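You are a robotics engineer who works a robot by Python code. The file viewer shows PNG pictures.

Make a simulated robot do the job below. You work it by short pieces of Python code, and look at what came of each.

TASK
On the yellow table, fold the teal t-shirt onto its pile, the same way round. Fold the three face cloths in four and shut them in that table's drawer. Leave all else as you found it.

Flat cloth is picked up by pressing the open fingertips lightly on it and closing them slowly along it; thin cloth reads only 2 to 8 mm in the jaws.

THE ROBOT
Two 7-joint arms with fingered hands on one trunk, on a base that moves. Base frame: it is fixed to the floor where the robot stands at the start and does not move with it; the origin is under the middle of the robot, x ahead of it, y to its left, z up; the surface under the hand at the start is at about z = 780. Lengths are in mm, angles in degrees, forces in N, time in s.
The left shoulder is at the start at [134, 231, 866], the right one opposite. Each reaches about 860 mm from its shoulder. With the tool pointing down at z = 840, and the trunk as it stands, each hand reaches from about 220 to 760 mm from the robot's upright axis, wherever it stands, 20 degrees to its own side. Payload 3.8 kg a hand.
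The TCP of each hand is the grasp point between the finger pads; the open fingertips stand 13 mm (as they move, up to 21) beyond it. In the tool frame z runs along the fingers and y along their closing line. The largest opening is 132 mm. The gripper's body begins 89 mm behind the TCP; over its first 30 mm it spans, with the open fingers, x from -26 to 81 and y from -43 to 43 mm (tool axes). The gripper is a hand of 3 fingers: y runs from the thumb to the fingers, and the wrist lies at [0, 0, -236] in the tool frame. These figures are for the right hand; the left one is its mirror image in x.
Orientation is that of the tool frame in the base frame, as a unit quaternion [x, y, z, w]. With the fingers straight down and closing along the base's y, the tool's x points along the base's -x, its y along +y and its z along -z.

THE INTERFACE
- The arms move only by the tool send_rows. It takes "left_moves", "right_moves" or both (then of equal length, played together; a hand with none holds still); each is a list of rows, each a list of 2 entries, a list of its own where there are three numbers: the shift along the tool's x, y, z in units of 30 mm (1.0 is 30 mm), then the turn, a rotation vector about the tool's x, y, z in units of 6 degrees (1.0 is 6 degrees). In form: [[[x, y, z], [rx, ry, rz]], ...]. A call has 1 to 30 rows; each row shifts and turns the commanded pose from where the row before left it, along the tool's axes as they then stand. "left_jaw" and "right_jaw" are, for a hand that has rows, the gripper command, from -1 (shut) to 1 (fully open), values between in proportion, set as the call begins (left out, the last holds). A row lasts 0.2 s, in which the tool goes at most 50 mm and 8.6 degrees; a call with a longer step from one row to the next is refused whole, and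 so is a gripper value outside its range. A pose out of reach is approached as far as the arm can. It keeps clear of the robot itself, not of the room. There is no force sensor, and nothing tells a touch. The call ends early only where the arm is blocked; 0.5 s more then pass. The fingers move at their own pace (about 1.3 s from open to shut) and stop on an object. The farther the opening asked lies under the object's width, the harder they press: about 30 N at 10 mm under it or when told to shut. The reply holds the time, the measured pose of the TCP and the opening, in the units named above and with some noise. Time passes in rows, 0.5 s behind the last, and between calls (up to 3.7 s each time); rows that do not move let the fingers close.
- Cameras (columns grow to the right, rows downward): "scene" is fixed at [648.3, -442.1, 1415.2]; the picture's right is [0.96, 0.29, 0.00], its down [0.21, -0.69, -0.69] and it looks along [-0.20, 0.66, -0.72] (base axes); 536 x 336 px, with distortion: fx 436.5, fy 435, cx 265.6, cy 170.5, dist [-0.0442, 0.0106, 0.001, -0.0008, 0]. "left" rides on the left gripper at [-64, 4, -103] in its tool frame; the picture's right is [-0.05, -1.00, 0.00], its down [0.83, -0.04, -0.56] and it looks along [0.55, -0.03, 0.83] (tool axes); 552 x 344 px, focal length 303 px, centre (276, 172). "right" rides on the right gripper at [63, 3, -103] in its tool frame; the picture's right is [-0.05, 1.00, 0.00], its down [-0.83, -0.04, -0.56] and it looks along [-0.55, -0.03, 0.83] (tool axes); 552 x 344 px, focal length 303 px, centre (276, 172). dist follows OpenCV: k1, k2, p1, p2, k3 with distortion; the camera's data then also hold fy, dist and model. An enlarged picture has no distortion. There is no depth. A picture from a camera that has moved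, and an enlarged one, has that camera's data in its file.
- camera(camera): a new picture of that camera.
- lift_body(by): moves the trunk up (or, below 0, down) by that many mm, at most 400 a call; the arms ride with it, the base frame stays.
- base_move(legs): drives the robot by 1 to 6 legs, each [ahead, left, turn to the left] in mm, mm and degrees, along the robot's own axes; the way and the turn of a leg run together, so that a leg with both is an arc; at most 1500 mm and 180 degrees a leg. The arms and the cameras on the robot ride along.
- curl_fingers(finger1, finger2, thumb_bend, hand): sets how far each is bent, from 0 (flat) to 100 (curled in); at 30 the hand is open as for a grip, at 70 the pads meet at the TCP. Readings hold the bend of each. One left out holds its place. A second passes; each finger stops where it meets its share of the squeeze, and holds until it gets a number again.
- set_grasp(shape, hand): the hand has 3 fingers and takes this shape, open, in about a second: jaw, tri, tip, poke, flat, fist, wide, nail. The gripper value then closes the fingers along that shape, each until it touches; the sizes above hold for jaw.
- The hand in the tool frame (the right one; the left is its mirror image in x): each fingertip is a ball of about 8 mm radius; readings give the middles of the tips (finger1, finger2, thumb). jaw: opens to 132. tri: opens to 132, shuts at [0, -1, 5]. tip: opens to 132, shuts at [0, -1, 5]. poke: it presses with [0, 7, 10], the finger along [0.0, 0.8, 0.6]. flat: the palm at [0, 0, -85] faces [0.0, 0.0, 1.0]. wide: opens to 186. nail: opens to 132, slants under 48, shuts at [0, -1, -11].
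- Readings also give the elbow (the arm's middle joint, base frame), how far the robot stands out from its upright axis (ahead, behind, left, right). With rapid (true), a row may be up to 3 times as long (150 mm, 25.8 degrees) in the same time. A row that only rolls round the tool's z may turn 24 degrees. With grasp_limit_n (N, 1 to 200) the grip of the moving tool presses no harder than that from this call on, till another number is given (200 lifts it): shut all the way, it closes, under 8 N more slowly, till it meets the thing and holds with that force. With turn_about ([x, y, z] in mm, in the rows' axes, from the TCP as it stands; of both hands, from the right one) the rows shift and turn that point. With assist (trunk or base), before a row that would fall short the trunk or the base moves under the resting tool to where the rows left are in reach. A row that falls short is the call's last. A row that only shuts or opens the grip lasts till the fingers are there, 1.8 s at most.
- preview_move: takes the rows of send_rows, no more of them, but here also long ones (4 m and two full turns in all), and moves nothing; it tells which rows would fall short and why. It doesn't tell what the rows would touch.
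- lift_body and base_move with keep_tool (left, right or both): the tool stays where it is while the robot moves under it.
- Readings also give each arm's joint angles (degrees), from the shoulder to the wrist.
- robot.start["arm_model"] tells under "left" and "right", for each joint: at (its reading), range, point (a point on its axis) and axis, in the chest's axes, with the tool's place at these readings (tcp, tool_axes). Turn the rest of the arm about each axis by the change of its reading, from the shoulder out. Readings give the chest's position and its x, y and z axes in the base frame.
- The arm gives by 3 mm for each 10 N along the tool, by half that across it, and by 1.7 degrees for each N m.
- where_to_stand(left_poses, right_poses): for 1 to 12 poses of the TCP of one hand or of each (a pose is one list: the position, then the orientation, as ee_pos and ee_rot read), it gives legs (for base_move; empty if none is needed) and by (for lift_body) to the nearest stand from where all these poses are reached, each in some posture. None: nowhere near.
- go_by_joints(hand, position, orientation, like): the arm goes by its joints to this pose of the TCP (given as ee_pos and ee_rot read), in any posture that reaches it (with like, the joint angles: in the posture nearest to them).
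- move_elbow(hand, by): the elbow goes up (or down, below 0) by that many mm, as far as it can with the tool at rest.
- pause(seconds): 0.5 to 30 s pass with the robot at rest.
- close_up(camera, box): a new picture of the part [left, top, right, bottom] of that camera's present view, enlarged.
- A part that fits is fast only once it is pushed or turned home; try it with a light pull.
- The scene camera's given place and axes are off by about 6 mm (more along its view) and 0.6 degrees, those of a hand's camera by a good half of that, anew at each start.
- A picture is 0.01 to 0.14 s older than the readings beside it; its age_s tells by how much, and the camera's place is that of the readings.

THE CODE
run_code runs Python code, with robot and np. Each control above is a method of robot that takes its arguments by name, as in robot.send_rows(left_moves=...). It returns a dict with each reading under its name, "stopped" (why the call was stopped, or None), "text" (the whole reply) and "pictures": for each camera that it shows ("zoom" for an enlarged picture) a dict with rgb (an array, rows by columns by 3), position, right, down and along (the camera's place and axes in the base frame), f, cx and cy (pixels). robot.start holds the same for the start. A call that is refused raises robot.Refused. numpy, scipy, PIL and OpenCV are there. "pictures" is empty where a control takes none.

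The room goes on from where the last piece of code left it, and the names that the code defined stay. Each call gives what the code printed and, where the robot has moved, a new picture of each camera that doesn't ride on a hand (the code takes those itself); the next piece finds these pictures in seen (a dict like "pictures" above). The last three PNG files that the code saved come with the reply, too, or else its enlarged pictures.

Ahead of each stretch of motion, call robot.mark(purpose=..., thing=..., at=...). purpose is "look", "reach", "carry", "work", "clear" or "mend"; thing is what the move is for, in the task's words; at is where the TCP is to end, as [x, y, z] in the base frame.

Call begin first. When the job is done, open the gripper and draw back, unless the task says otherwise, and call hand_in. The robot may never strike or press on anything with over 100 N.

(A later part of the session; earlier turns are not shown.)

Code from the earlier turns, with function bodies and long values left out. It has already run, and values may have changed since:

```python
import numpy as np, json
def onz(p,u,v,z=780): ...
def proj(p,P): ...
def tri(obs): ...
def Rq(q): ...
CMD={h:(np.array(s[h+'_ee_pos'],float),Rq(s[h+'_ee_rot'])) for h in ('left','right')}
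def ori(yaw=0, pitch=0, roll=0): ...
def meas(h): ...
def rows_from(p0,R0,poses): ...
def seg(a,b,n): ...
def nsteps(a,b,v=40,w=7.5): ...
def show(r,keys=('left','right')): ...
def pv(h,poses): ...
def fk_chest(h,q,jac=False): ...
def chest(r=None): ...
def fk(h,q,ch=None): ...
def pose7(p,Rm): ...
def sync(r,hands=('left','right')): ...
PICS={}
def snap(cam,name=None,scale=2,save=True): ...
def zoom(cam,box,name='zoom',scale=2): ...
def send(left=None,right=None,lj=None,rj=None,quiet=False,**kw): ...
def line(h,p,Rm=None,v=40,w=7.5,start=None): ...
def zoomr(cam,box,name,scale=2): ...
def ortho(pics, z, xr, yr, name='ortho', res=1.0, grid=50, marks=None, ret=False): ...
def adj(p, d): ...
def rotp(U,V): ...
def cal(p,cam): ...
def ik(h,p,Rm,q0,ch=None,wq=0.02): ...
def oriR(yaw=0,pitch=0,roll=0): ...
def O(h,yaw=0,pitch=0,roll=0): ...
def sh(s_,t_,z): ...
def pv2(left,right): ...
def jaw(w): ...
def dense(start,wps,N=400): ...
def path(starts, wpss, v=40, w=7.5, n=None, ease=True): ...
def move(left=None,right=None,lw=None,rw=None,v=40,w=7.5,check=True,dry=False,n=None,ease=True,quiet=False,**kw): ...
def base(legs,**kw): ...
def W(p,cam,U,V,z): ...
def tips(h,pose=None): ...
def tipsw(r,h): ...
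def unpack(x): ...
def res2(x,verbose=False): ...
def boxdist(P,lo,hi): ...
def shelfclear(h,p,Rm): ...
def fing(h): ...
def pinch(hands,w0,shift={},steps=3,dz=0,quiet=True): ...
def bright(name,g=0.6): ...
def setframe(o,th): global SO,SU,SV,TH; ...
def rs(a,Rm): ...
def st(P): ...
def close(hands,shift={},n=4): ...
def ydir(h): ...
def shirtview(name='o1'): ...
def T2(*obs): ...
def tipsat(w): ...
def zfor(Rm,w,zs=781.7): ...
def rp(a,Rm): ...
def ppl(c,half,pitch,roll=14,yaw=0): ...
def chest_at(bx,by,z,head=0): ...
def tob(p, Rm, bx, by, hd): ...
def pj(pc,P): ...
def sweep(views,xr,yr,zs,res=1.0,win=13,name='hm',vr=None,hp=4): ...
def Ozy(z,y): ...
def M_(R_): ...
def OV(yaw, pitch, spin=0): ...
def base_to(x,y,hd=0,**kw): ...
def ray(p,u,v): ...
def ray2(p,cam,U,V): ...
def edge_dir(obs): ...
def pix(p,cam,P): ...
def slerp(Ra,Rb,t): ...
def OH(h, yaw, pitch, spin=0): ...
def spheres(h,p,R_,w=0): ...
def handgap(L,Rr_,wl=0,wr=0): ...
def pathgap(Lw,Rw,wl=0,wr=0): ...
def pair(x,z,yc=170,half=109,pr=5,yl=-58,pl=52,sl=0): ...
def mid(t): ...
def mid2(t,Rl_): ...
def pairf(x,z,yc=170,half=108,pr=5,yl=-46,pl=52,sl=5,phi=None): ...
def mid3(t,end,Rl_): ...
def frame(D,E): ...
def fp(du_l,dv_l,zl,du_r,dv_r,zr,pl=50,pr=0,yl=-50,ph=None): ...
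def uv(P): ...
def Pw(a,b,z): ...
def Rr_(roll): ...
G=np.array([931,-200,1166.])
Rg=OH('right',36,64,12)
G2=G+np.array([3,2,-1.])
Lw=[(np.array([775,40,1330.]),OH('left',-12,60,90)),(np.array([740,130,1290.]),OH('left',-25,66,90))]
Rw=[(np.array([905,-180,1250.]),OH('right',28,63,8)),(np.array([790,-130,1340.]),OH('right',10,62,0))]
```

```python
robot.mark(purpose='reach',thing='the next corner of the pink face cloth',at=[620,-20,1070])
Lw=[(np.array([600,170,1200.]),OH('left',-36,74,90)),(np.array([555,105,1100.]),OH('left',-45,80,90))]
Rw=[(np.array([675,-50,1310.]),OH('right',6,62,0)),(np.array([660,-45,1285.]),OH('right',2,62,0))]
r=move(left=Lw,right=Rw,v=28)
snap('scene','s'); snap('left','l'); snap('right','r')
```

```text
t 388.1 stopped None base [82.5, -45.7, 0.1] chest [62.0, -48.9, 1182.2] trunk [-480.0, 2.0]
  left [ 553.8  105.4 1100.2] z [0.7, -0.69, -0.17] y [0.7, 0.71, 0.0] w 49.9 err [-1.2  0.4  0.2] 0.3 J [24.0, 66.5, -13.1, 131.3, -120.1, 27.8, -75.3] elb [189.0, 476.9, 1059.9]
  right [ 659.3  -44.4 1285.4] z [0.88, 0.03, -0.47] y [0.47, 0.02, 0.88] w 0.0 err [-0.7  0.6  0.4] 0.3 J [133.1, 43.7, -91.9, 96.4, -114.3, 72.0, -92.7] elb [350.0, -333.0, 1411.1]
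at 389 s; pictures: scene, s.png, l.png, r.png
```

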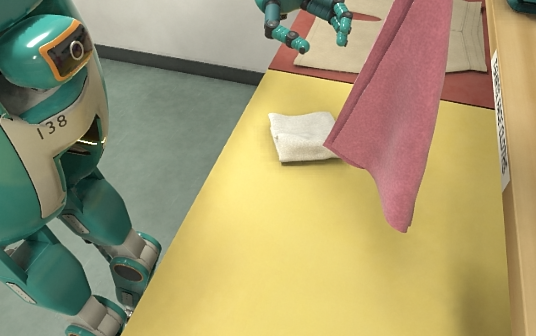

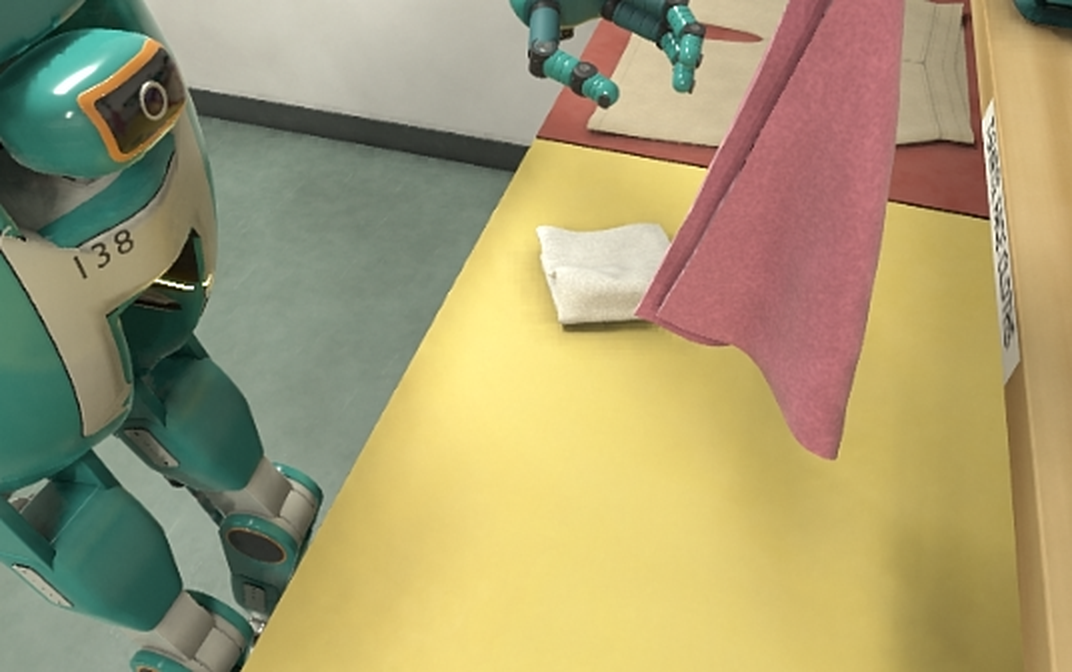

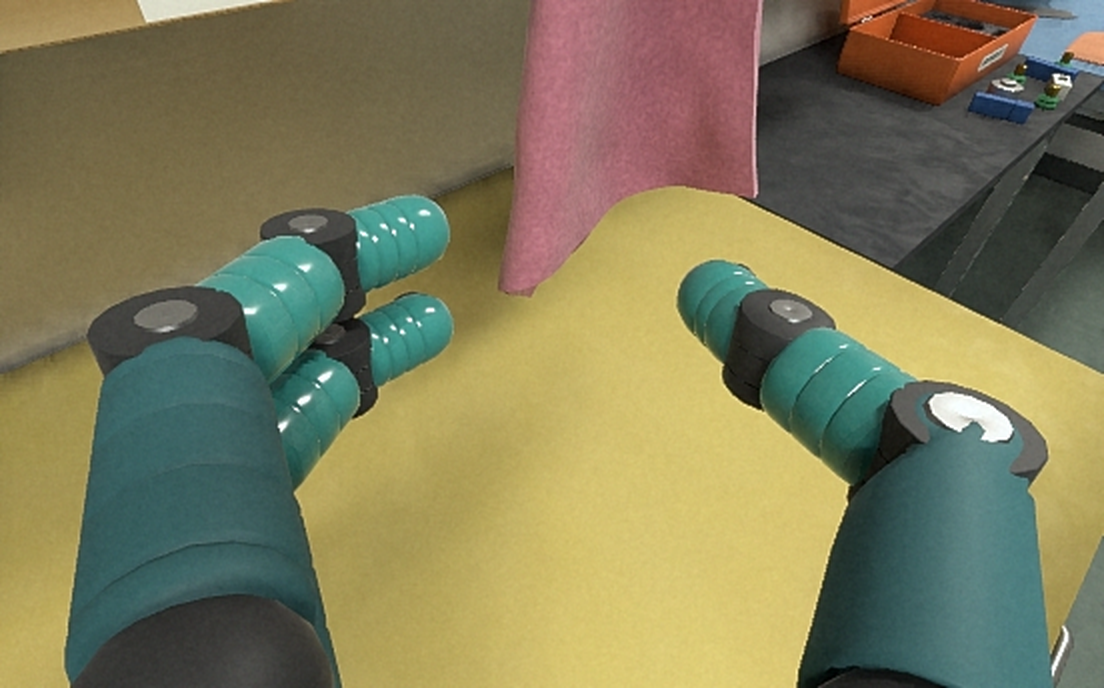

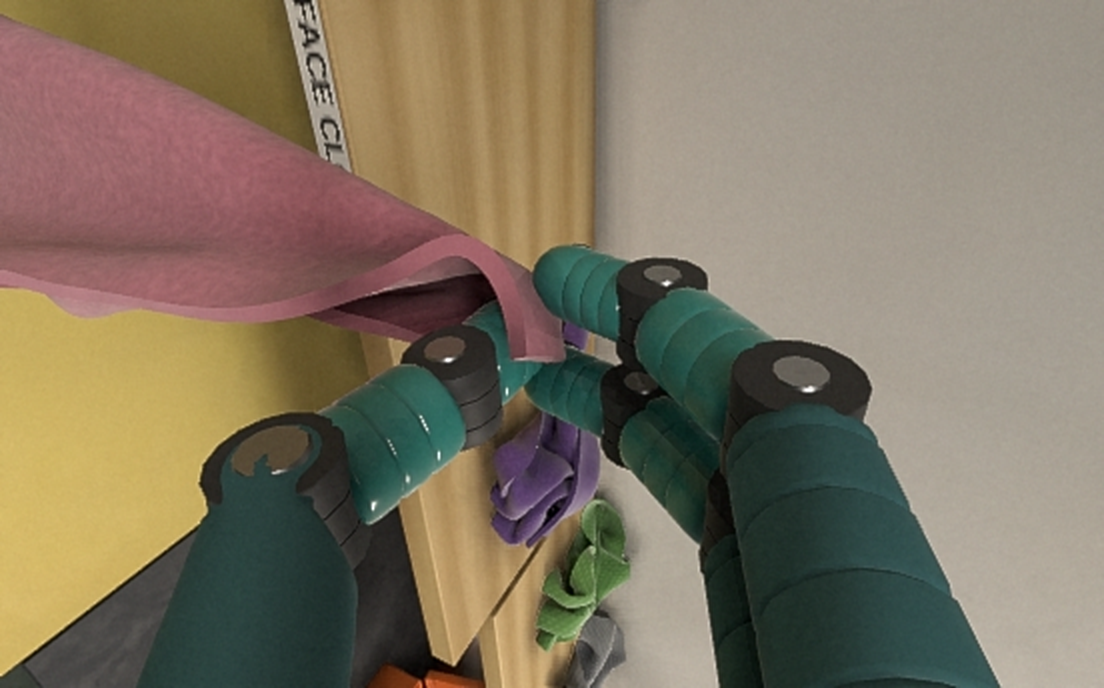

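```python
zoom('scene',[300,110,390,190],'zs'); zoom('left',[290,30,410,120],'zl'); snap('right','r'); print(fing('right'))
```

```text
([[11.5, 5.3, 6.6], [-12.5, 1.5, 4.9], [-0.4, -7.7, 5.1]], [70.0, 72.0, 70.0])
at 394 s; pictures: zs.png, zl.png, r.png
```

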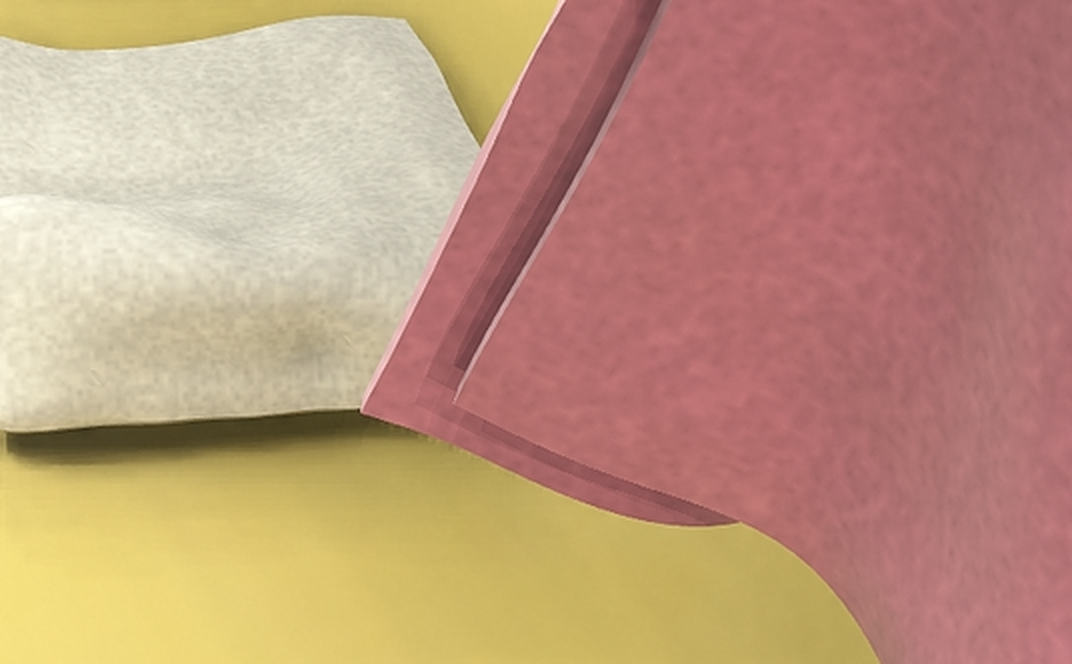

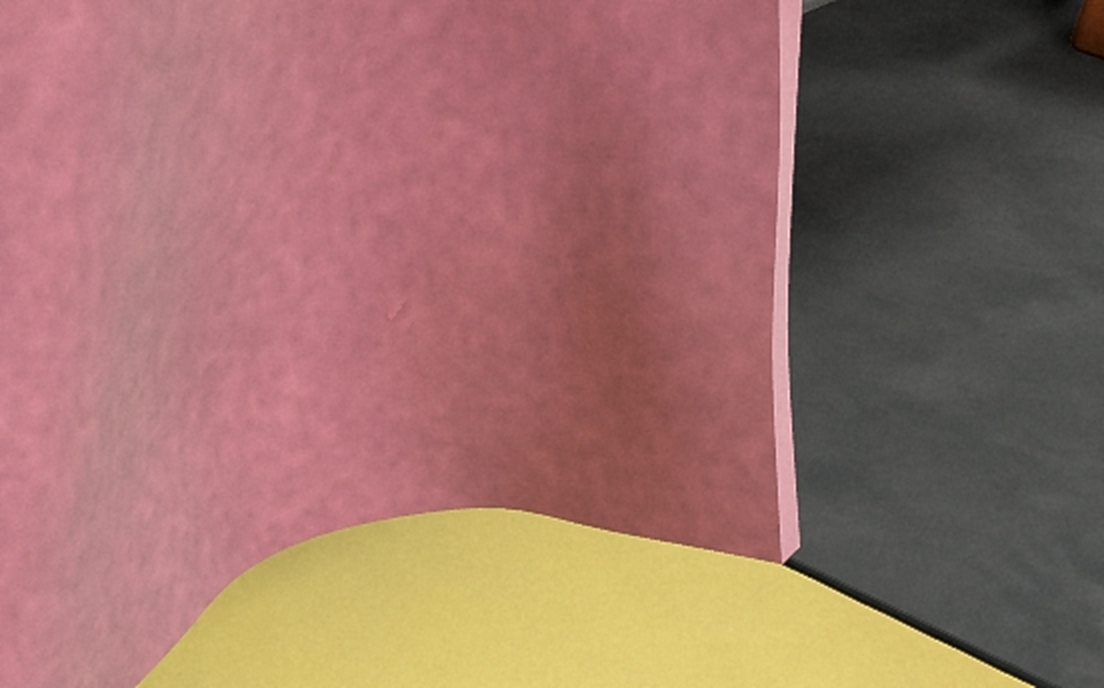

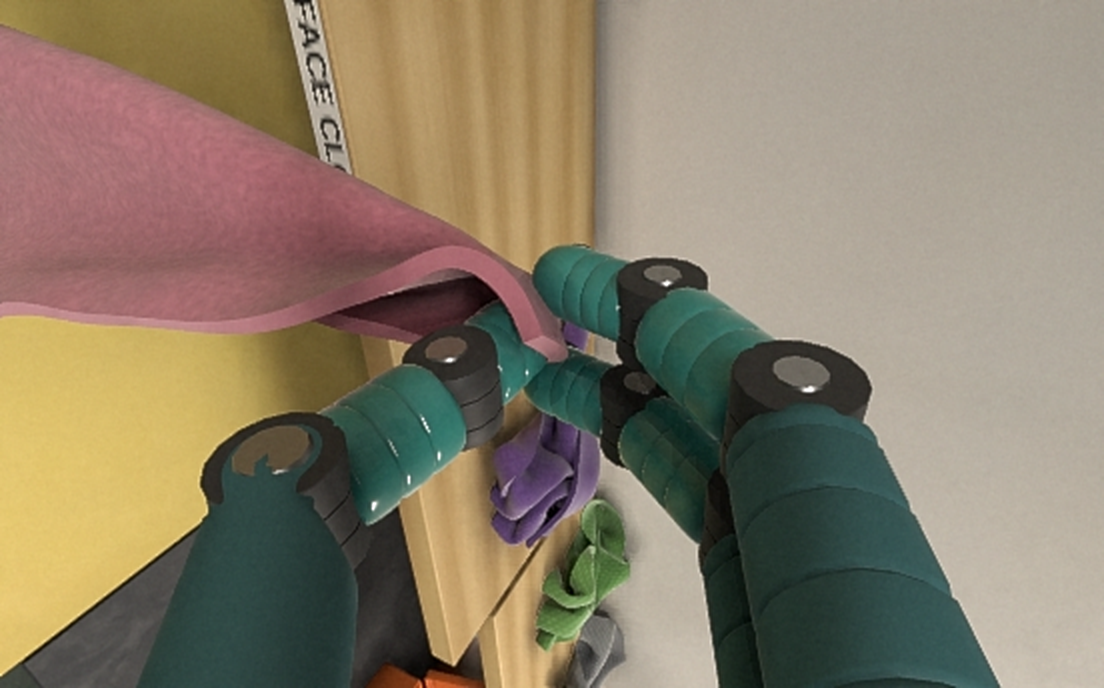

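```python
zs,zl=PICS['zs'],PICS['zl']
K,res=T2((zs,'scene',361,411),(zl,'left',790,555)); print(K,res,np.linalg.norm(K-meas('right')[0]))
print(edge_dir([(zs,'scene',361,411,560,497),(zl,'left',783,563,620,532)]))
r=move(right=[(np.array([675,-15,1290.]),OH('right',-14,62,45))],v=15,w=4.5)
snap('scene','s'); snap('left','l'); snap('right','r'); print(fing('right'))
```

```text
[ 597.   -66.8 1038.6] [2.1188086615084387, 2.1188086615083663] 255.52616593951987
(array([ 1. , -0. , -0.3]), 69)
t 401.1 stopped None base [82.5, -45.7, 0.1] chest [62.1, -49.0, 1182.2] trunk [-480.0, 2.0]
  right [ 674.6  -15.1 1290.3] z [0.86, -0.22, -0.46] y [0.15, -0.76, 0.63] w 0.0 err [-0.4 -0.1  0.3] 0.4 J [131.5, 27.3, -87.6, 76.5, -115.9, 87.9, -44.6] elb [367.8, -244.1, 1390.1]
([[11.3, 5.2, 5.6], [-12.5, 1.5, 4.9], [-0.4, -7.7, 5.1]], [71.0, 72.0, 70.0])
at 402 s; pictures: scene, s.png, l.png, r.png
```

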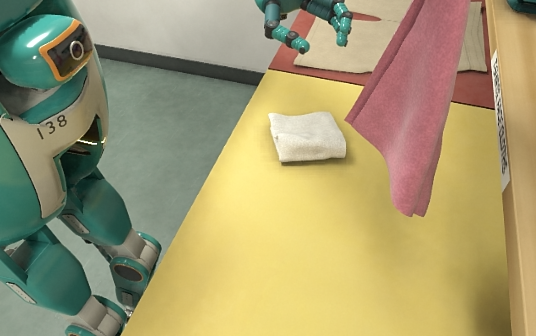

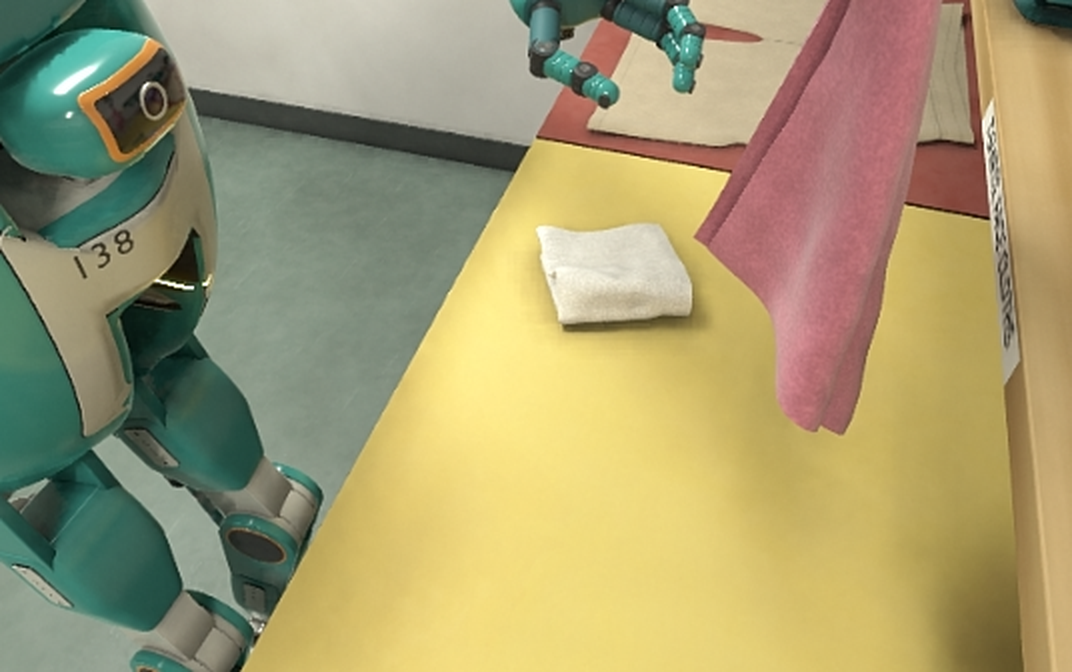

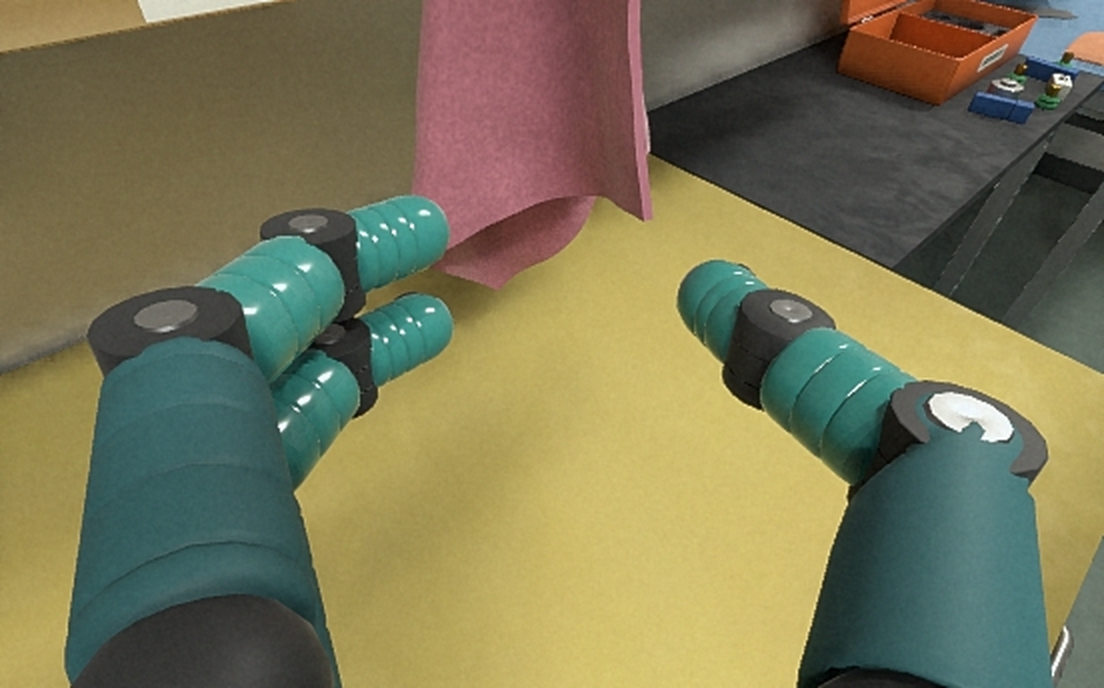

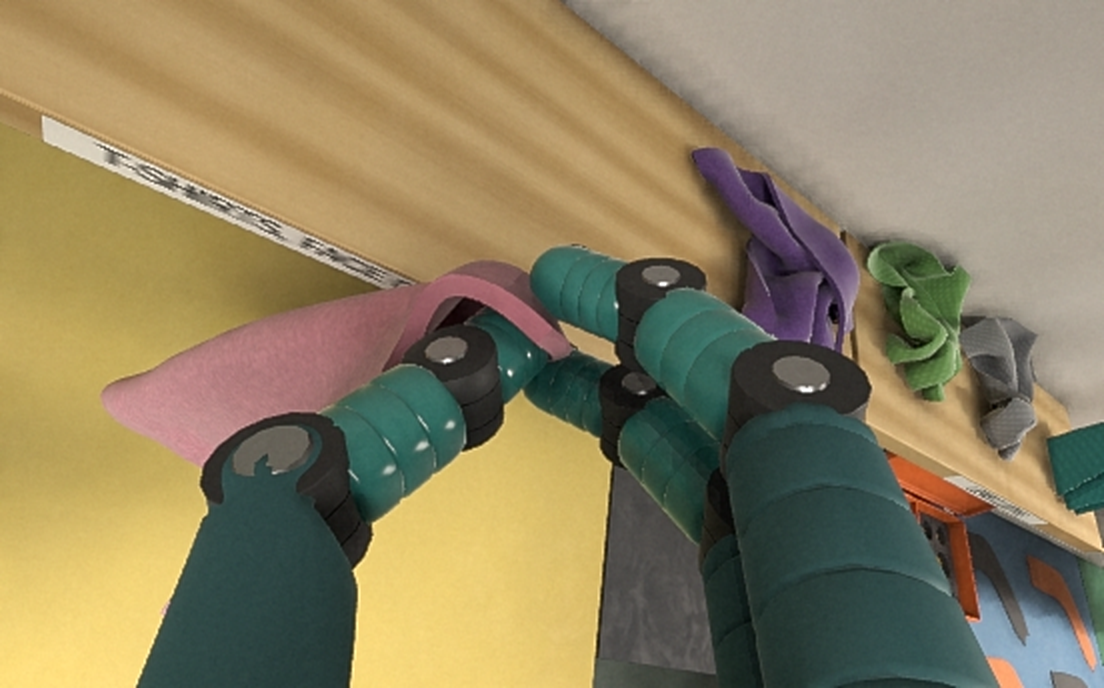

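```python
zoom('scene',[325,85,405,150],'zs'); zoom('left',[270,40,380,125],'zl')
```

```text
at 406 s; pictures: zs.png, zl.png
```

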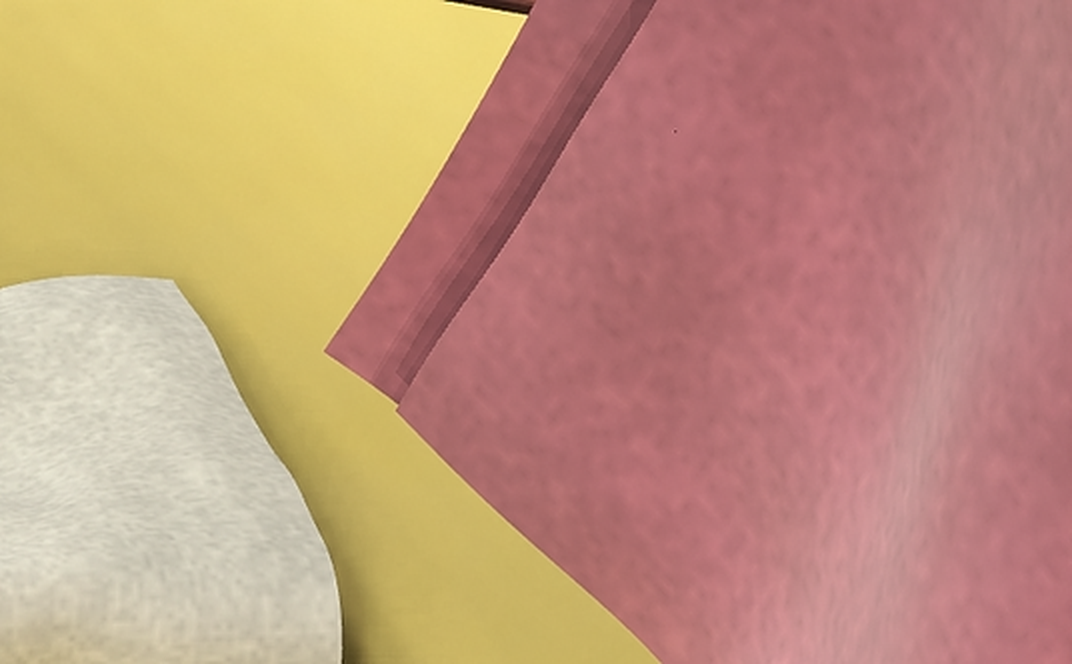

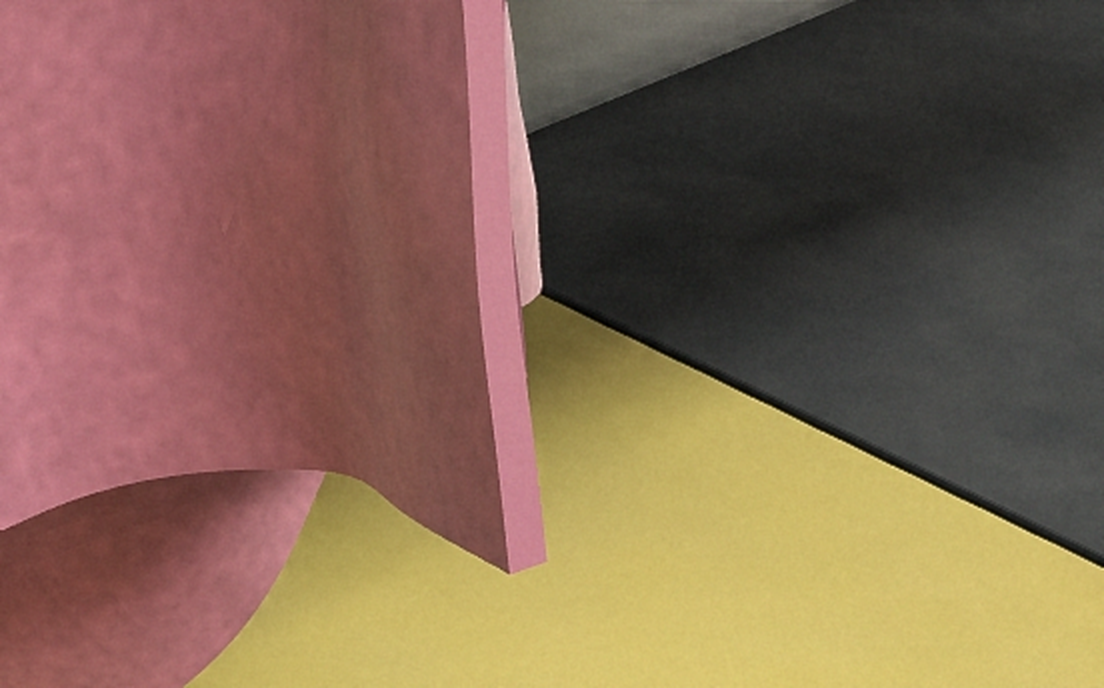

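```python
zs,zl=PICS['zs'],PICS['zl']
K,res=T2((zs,'scene',325,351),(zl,'left',546,561)); print(K,res,np.linalg.norm(K-meas('right')[0]))
kd,ang=edge_dir([(zs,'scene',325,351,400,405),(zl,'left',510,573,400,512)]); print(kd,ang)
ku,ang=edge_dir([(zs,'scene',325,351,450,150),(zl,'left',546,561,515,260)]); print(ku,ang,(meas('right')[0]-K)/np.linalg.norm(meas('right')[0]-K))
S=snap('scene','s') 
print([pix(PICS['s'],'scene',t) for t in tips('left')])
zoom('scene',[285,15,365,65],'z'); print([pix(PICS['z'],'scene',t) for t in tips('left')])
```

```text
[ 610.     1.1 1051.7] [0.6026452730025389, 0.6026452730021449] 247.71087222809368
[ 0.9 -0.3 -0.3] 79
[0.3 0.  0.9] 52 [ 0.3 -0.1  1. ]
[array([691.,  56.]), array([682.,  83.]), array([605.,  94.])]
[array([796., 192.]), array([734., 367.]), array([238., 440.])]
at 410 s; pictures: s.png, z.png
```

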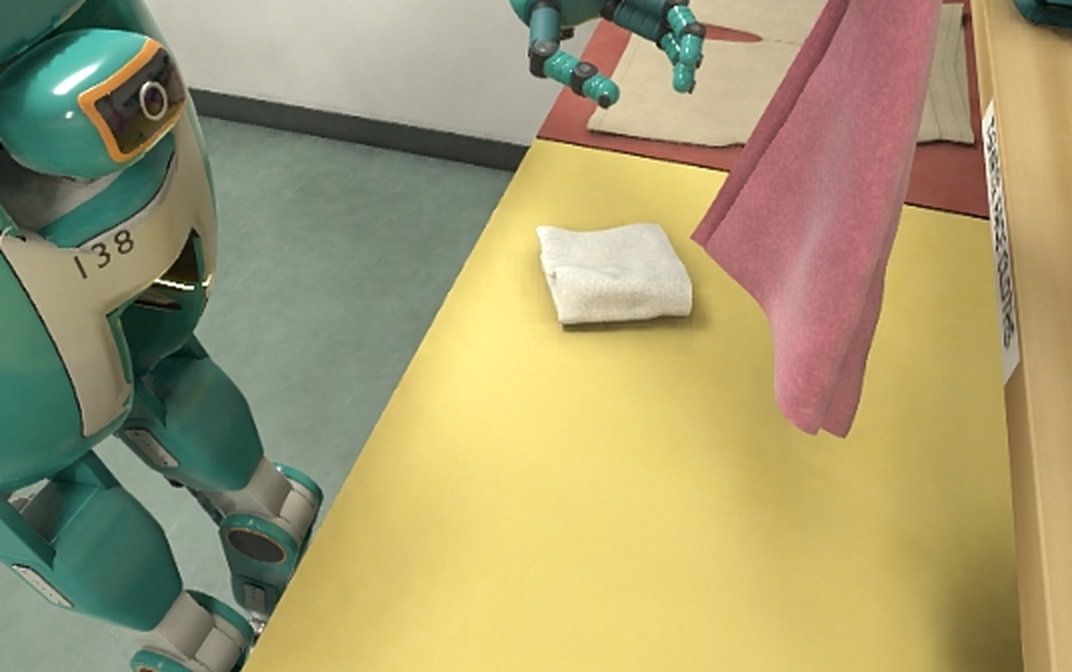

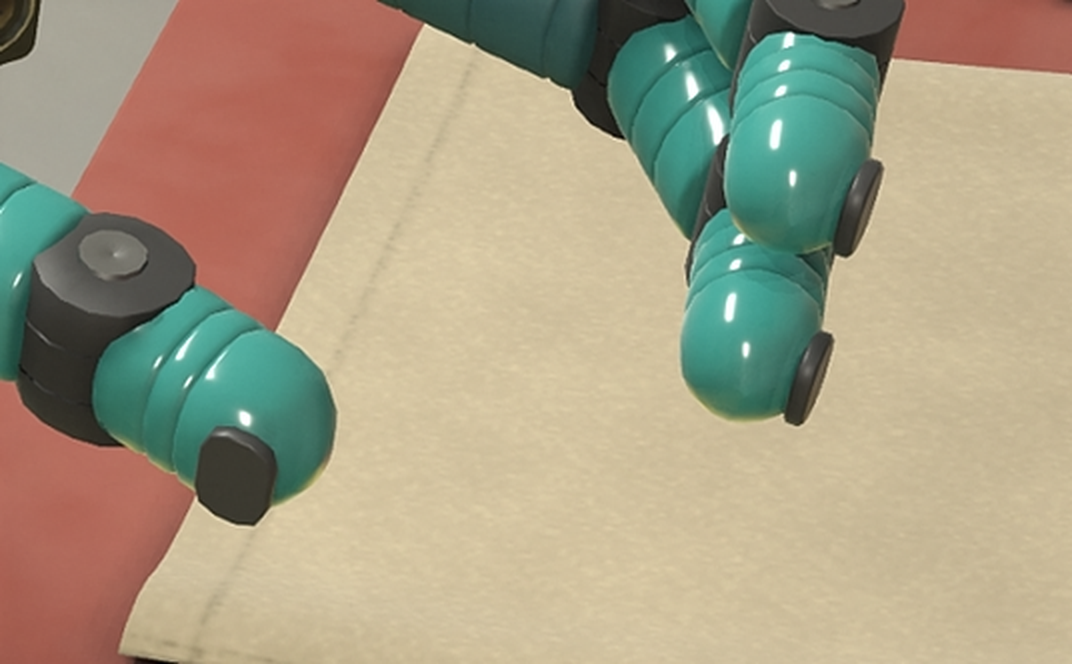

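```python
ku=np.array([0.28,-0.03,0.96]); Rgl=OH('left',-32,74,90); zg=M_(Rgl)[:,2]
G=K+20*ku+np.array([0,2,0])-np.array([1.2,0,0])
print(G)
r=move(left=[(G-60*zg+[0,8,4],OH('left',-36,76,90)),(G-6*zg,Rgl)],lw=32,v=22)
zoom('scene',[315,75,395,140],'zs'); snap('left','l')
print([pix(PICS['zs'],'scene',t) for t in tips('left')],pix(PICS['zs'],'scene',K),pix(PICS['l'],'left',K))
```

```text
[ 614.4    2.5 1070.9]
t 415.9 stopped None base [82.5, -45.7, 0.1] chest [62.1, -48.9, 1182.2] trunk [-480.0, 2.0]
  left [ 609.1    5.9 1073. ] z [0.82, -0.51, -0.27] y [0.53, 0.85, 0.0] w 30.8 err [-0.5  0.4  0.4] 0.2 J [41.2, 37.3, -27.0, 127.0, -157.4, 60.3, -57.0] elb [293.1, 350.1, 980.2]
[array([637., 187.]), array([566., 312.]), array([323., 404.])] [422. 454.] [578. 355.]
at 416 s; pictures: scene, zs.png, l.png
```

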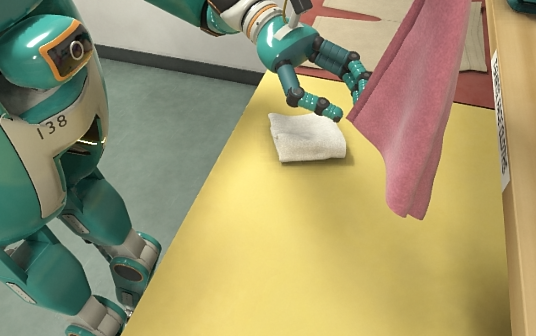

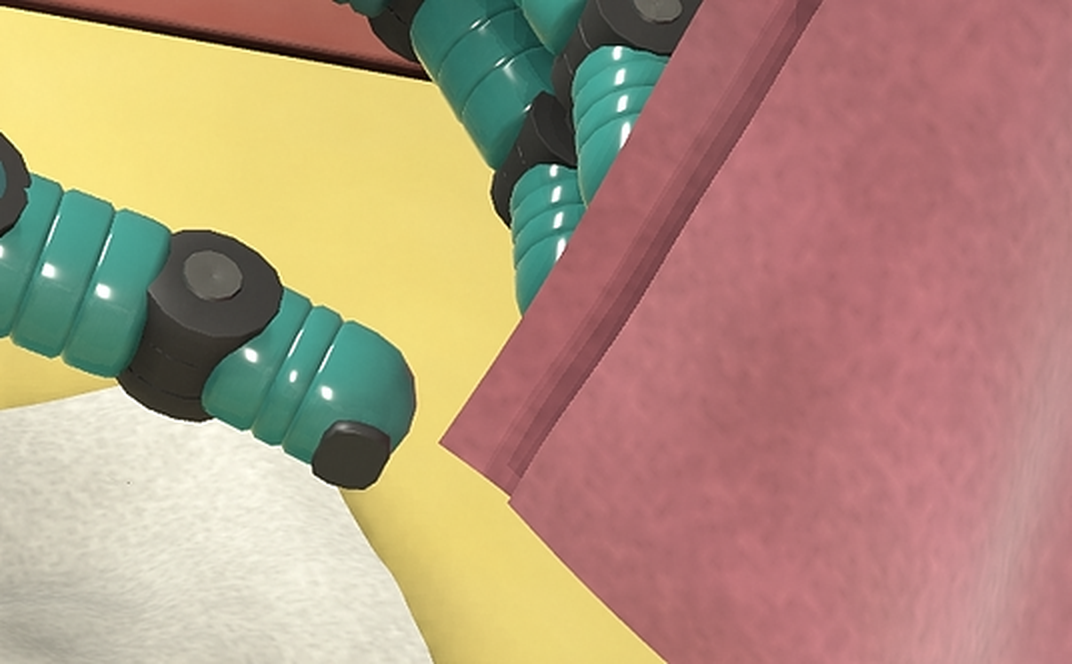

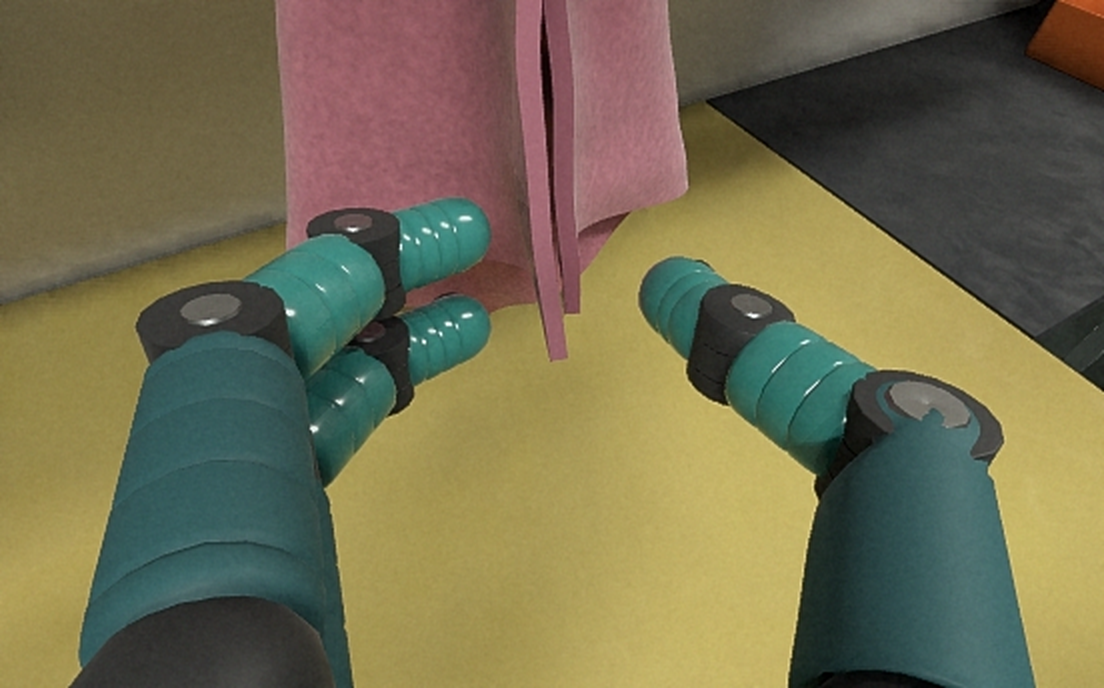

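```python
zs,Lc=PICS['zs'],PICS['l']; pL_,RL_=meas('left')
def tool(P): return np.round(RL_.inv().apply(P-pL_),1)
K1_,res=T2((zs,'scene',439-25,442+19),(Lc,'left',565,358)); print(tool(K1_),res)
K3_,res=T2((zs,'scene',508-25,502+19),(Lc,'left',579,313)); print(tool(K3_),res)
for U,V in ((560,262),(680,80)):
    o,d=ray2(zs,'scene',U-25,V+19); ot,dt=RL_.inv().apply(o-pL_),RL_.inv().apply(d); y0=tool(K1_)[1]+2; print('K1 edge',ot+dt*(y0-ot[1])/dt[1])
for U,V in ((640,298),(750,120)):
    o,d=ray2(zs,'scene',U-25,V+19); ot,dt=RL_.inv().apply(o-pL_),RL_.inv().apply(d); y0=tool(K3_)[1]+1; print('K3 edge',ot+dt*(y0-ot[1])/dt[1])
print(fing('left'),[pix(Lc,'left',t) for t in tips('left')])
```

```text
[21.8 -1.7  8.9] [1.534264387776642, 1.5342643877765845]
[16.9 -5.  22.4] [1.412129982909657, 1.4121299829096583]
K1 edge [-13.3   0.3   9.8]
K1 edge [-48.5   0.3  12.2]
K3 edge [-22.9  -4.   22.9]
K3 edge [-55.5  -4.   23.8]
([[-12.4, 24.2, 5.8], [12.2, 24.0, 5.7], [0.6, -25.2, 3.6]], [60.0, 60.0, 61.0]) [array([457., 232.]), array([461., 331.]), array([684., 303.])]
at 416 s; pictures: none, as the robot has not moved
```

```python
G2=CMD['left'][0]+10.3*zg
r=send(left=[(G2-4*zg,Rgl),(G2,Rgl)])
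r=send(left=[(G2,Rgl)],lj=-1); print(fing('left'))
zoom('scene',[315,75,395,140],'zs'); snap('left','l')
```

```text
t 421.0 stopped None base [82.5, -45.7, 0.1] chest [62.0, -48.9, 1182.2] trunk [-480.0, 2.0]
  left [ 616.9    0.9 1070.4] z [0.82, -0.51, -0.27] y [0.53, 0.85, 0.0] w 30.8 err [-1.   0.6  0.7] 0.3 J [42.0, 36.4, -27.6, 125.1, -157.8, 59.4, -57.4] elb [298.0, 344.0, 980.0]
t 422.6 stopped None base [82.5, -45.7, 0.1] chest [62.1, -48.9, 1182.2] trunk [-480.0, 2.0]
  left [ 617.1    0.8 1070.3] z [0.82, -0.51, -0.27] y [0.53, 0.85, 0.0] w 0.0 err [-0.8  0.5  0.6] 0.3 J [42.0, 36.4, -27.6, 125.0, -157.8, 59.4, -57.4] elb [298.0, 344.0, 980.0]
([[-11.5, 5.9, 7.0], [12.0, 6.3, 7.0], [0.0, -10.3, 6.4]], [70.0, 70.0, 70.0])
at 423 s; pictures: scene, zs.png, l.png
```

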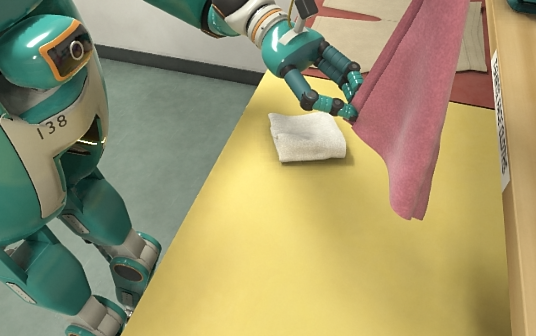

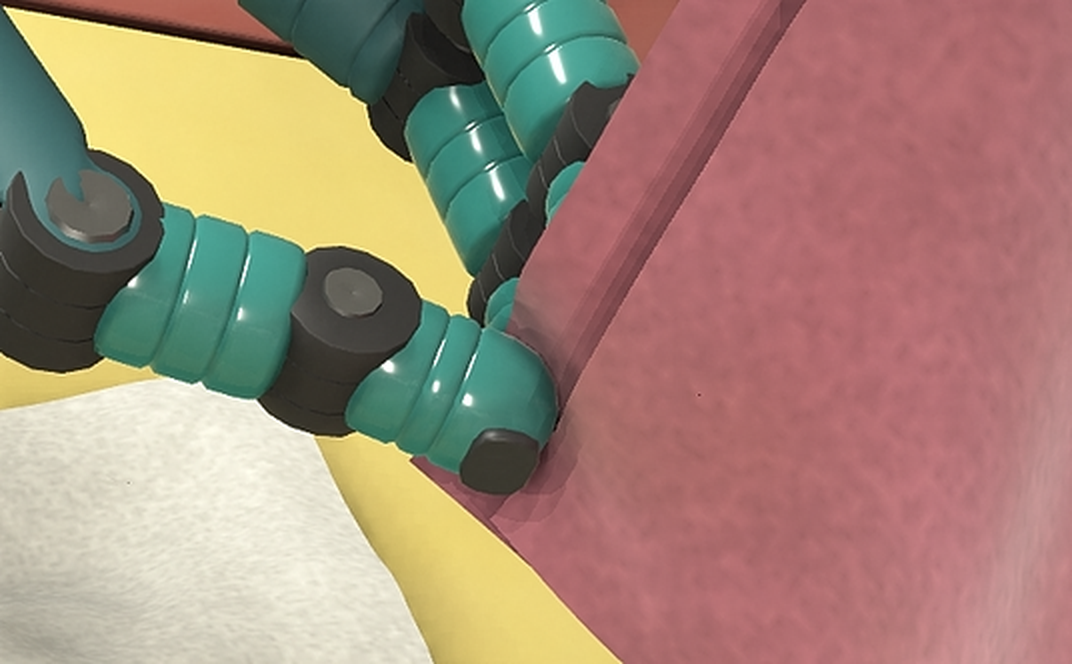

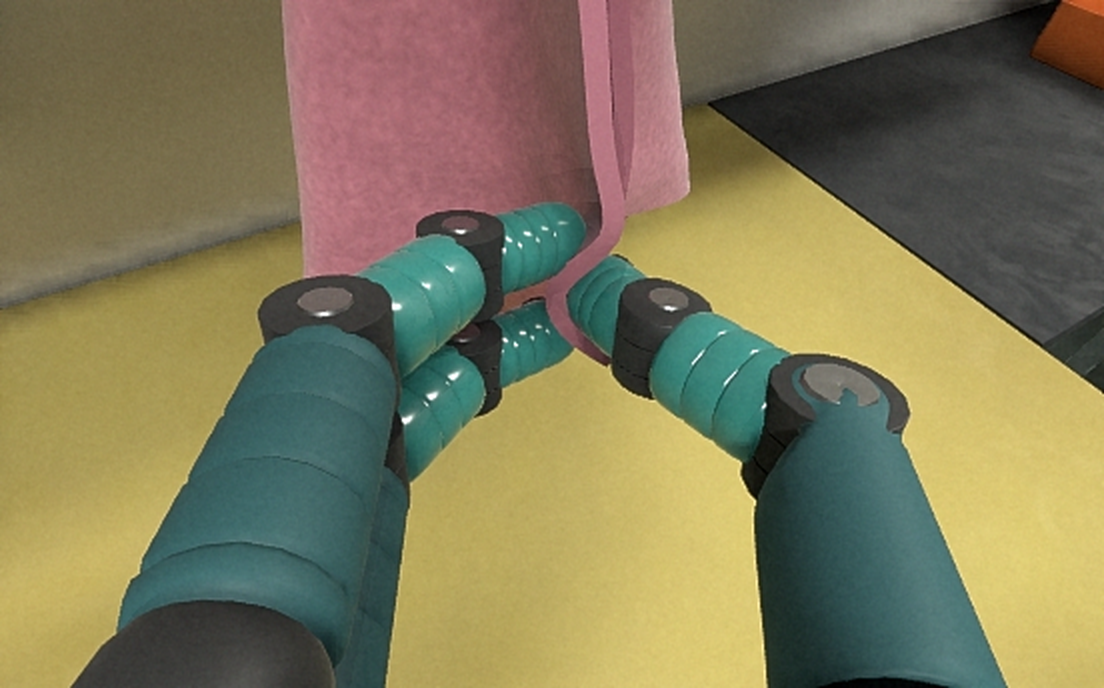

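```python
def pair2(x,z,yc=-50,half=110,p=42,yl=-8,yr=25):
    return (np.array([x,yc+half,z],float),OH('left',yl,p,0)),(np.array([x,yc-half,z],float),OH('right',yr,p+5,0))
def midg(t,end,half=110):
    l0,r0=CMD['left'],CMD['right']; l1,r1=end
    c=(1-t)*(l0[0]+r0[0])/2+t*(l1[0]+r1[0])/2
    d0=l0[0]-r0[0]; d1=l1[0]-r1[0]; d0/=np.linalg.norm(d0); d1/=np.linalg.norm(d1); om=np.arccos(d0@d1)
    d=(np.sin((1-t)*om)*d0+np.sin(t*om)*d1)/np.sin(om)*half
    return (c+d,slerp(l0[1],l1[1],t)),(c-d,slerp(r0[1],r1[1],t))
e=pair2(575,1080)
W_=[midg(0.25,e,111),midg(0.5,e),midg(0.75,e),e]
rest=[pair2(590,1035),pair2(625,995),pair2(670,955),pair2(700,925),pair2(650,900),pair2(590,815)]
move(left=[w[0] for w in W_+rest],right=[w[1] for w in W_+rest],v=45,w=8,dry=True)
print(pathgap([w[0] for w in W_],[w[1] for w in W_]))
```

```text
PREVIEW 20 rows: every row is in reach
[(107, 223), (104, 220), (107, 222), (107, 218), (112, 217), (116, 220), (106, 217), (100, 217), (100, 220), (94, 217), (93, 217), (96, 220)]
at 424 s; pictures: scene
```

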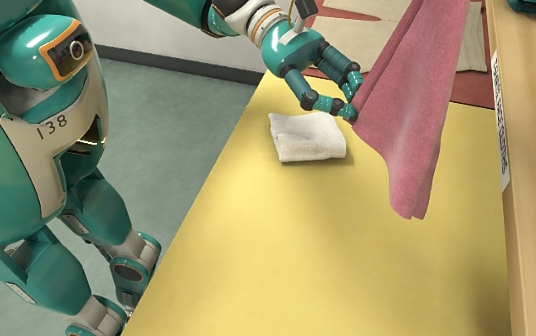

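```python
robot.mark(purpose='work',thing='the pink face cloth: first fold',at=[590,-160,815])
up=np.array([0,0,12.])
Lw=[(w[0][0]+up*(i<3),w[0][1]) for i,w in enumerate(W_)]; Rw=[(w[1][0]+up*(i<3),w[1][1]) for i,w in enumerate(W_)]
r=move(left=Lw,right=Rw,v=22,w=6.5); print(fing('left'),fing('right'))
snap('scene','s'); snap('left','l'); snap('right','r')
```

```text
t 427.7 stopped None base [82.5, -45.7, 0.1] chest [62.1, -49.0, 1182.2] trunk [-480.0, 2.0]
  left [ 574.5   60.5 1081.2] z [0.66, -0.09, -0.74] y [0.73, -0.1, 0.67] w 0.0 err [-0.5  0.5  1.2] 0.1 J [79.3, 54.6, -50.3, 125.5, -125.5, 93.4, -107.6] elb [373.1, 368.1, 1180.1]
  right [ 574.4 -160.3 1080. ] z [0.66, 0.31, -0.68] y [0.62, 0.29, 0.73] w 0.0 err [-0.6 -0.3  0. ] 0.1 J [114.6, 73.0, -99.9, 129.3, -123.2, 47.4, -104.8] elb [311.0, -498.1, 1330.0]
([[-11.5, 3.1, 6.3], [12.2, 2.1, 4.3], [-0.3, -6.1, 2.8]], [72.0, 72.0, 70.0]) ([[11.8, 6.1, 6.8], [-11.3, 0.9, 4.4], [-0.4, -7.7, 5.1]], [70.0, 73.0, 70.0])
at 429 s; pictures: scene, s.png, l.png, r.png
```

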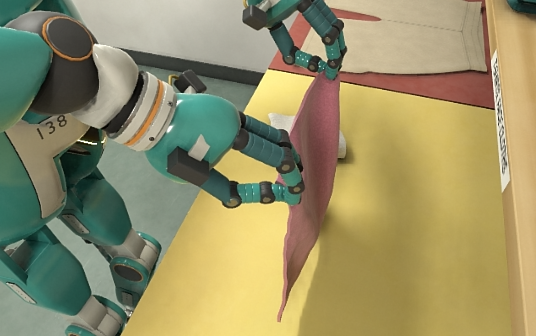

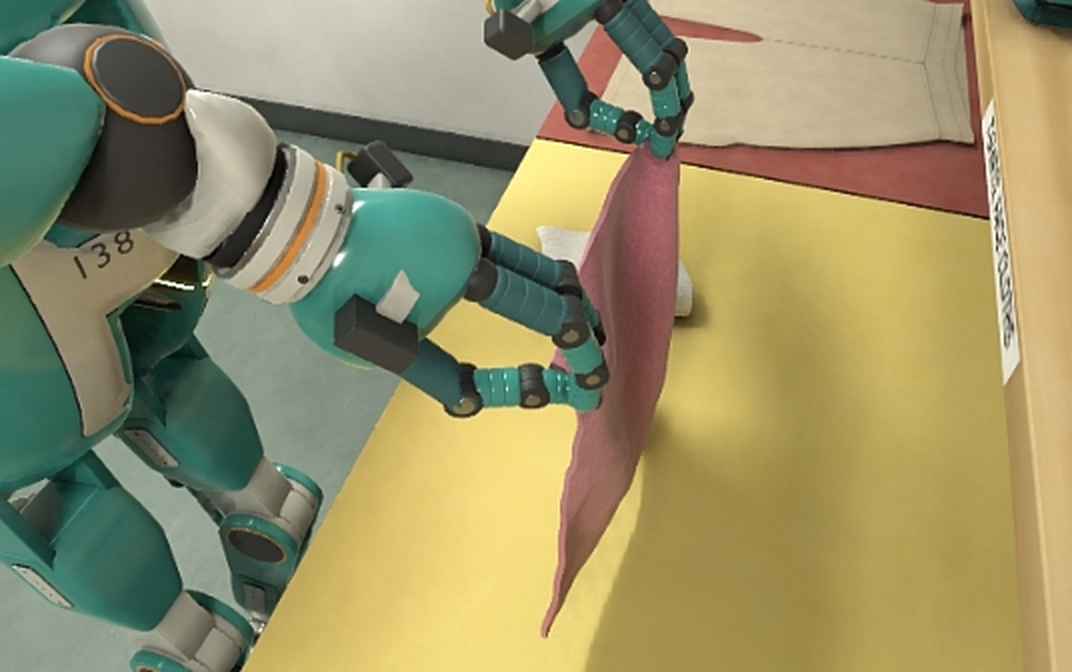

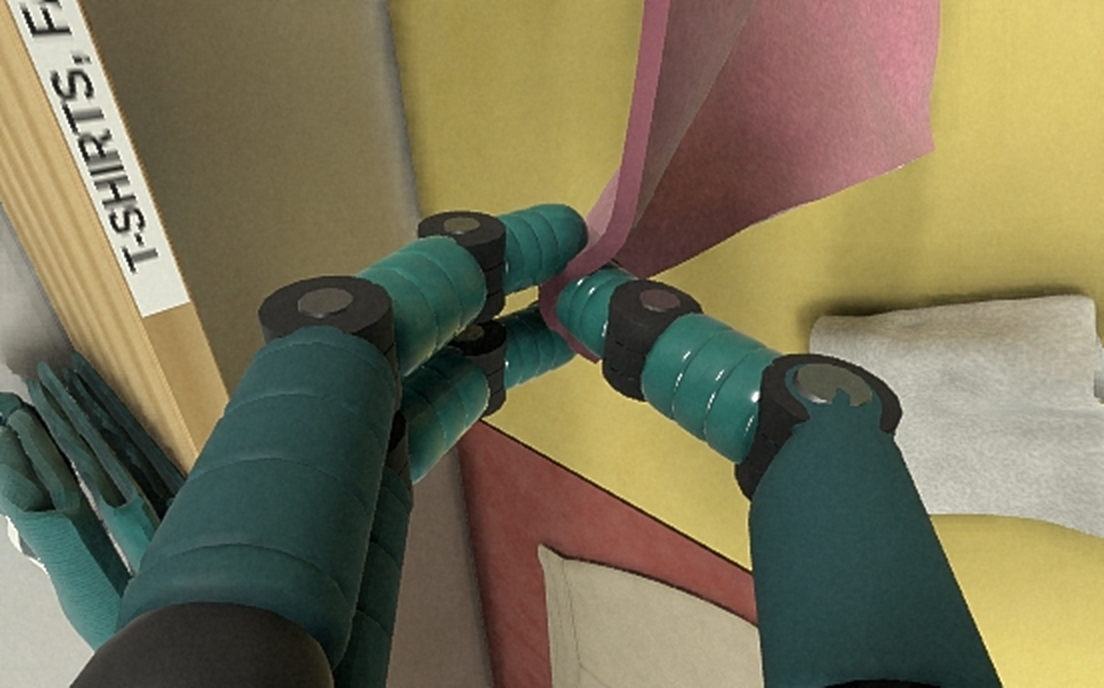

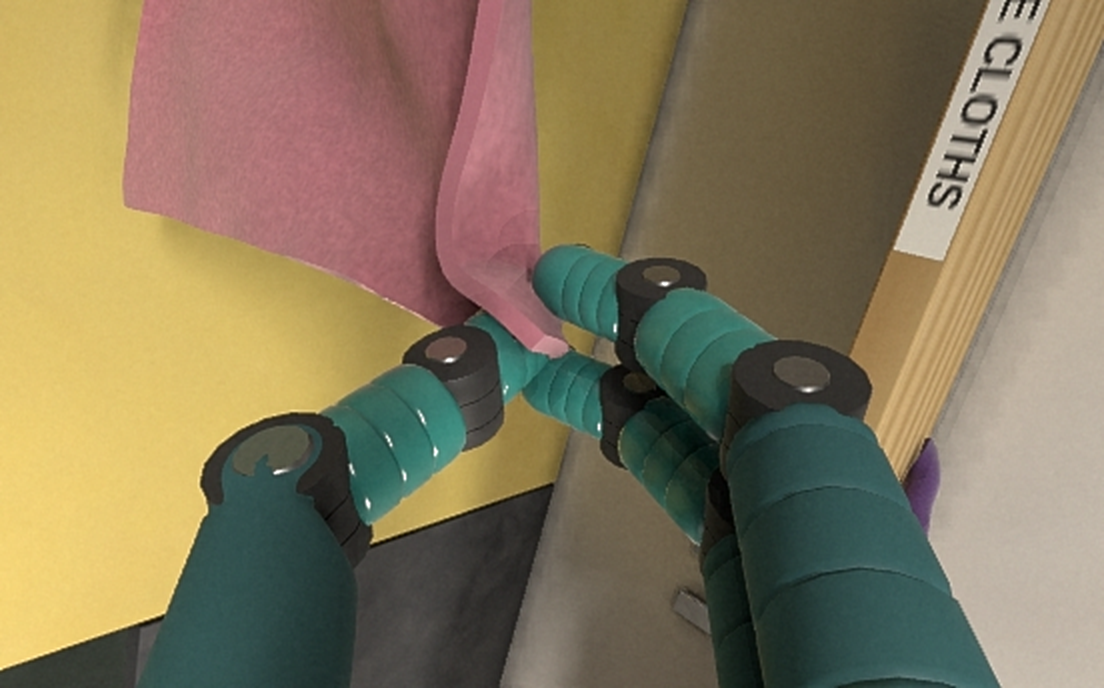

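```python
hf=114
W_=[pair2(590,1045,half=hf),pair2(630,1003,half=hf),pair2(675,962,half=hf),pair2(708,922,half=hf)]
r=move(left=[w[0] for w in W_],right=[w[1] for w in W_],v=18); print(fing('left'),fing('right'))
snap('scene','s'); snap('left','l'); snap('right','r')
```

```text
t 433.0 stopped None base [82.5, -45.7, 0.1] chest [62.0, -48.9, 1182.2] trunk [-480.0, 2.0]
  left [707.7  64.4 922.4] z [0.66, -0.09, -0.74] y [0.73, -0.1, 0.67] w 0.0 err [-0.3  0.4  0.4] 0.3 J [69.2, 43.4, -60.7, 93.3, -141.7, 66.8, -120.1] elb [378.9, 332.0, 1099.1]
  right [ 708.  -164.7  922.2] z [0.66, 0.31, -0.68] y [0.62, 0.29, 0.73] w 0.0 err [ 0.  -0.7  0.2] 0.4 J [94.8, 53.8, -103.4, 94.9, -137.3, 29.6, -107.1] elb [386.9, -442.0, 1226.9]
([[-11.5, 3.1, 6.3], [12.2, 2.1, 4.3], [-0.3, -6.1, 2.8]], [72.0, 72.0, 70.0]) ([[11.8, 6.1, 6.8], [-11.3, 0.9, 4.4], [-0.4, -7.7, 5.1]], [70.0, 73.0, 70.0])
at 434 s; pictures: scene, s.png, l.png, r.png
```

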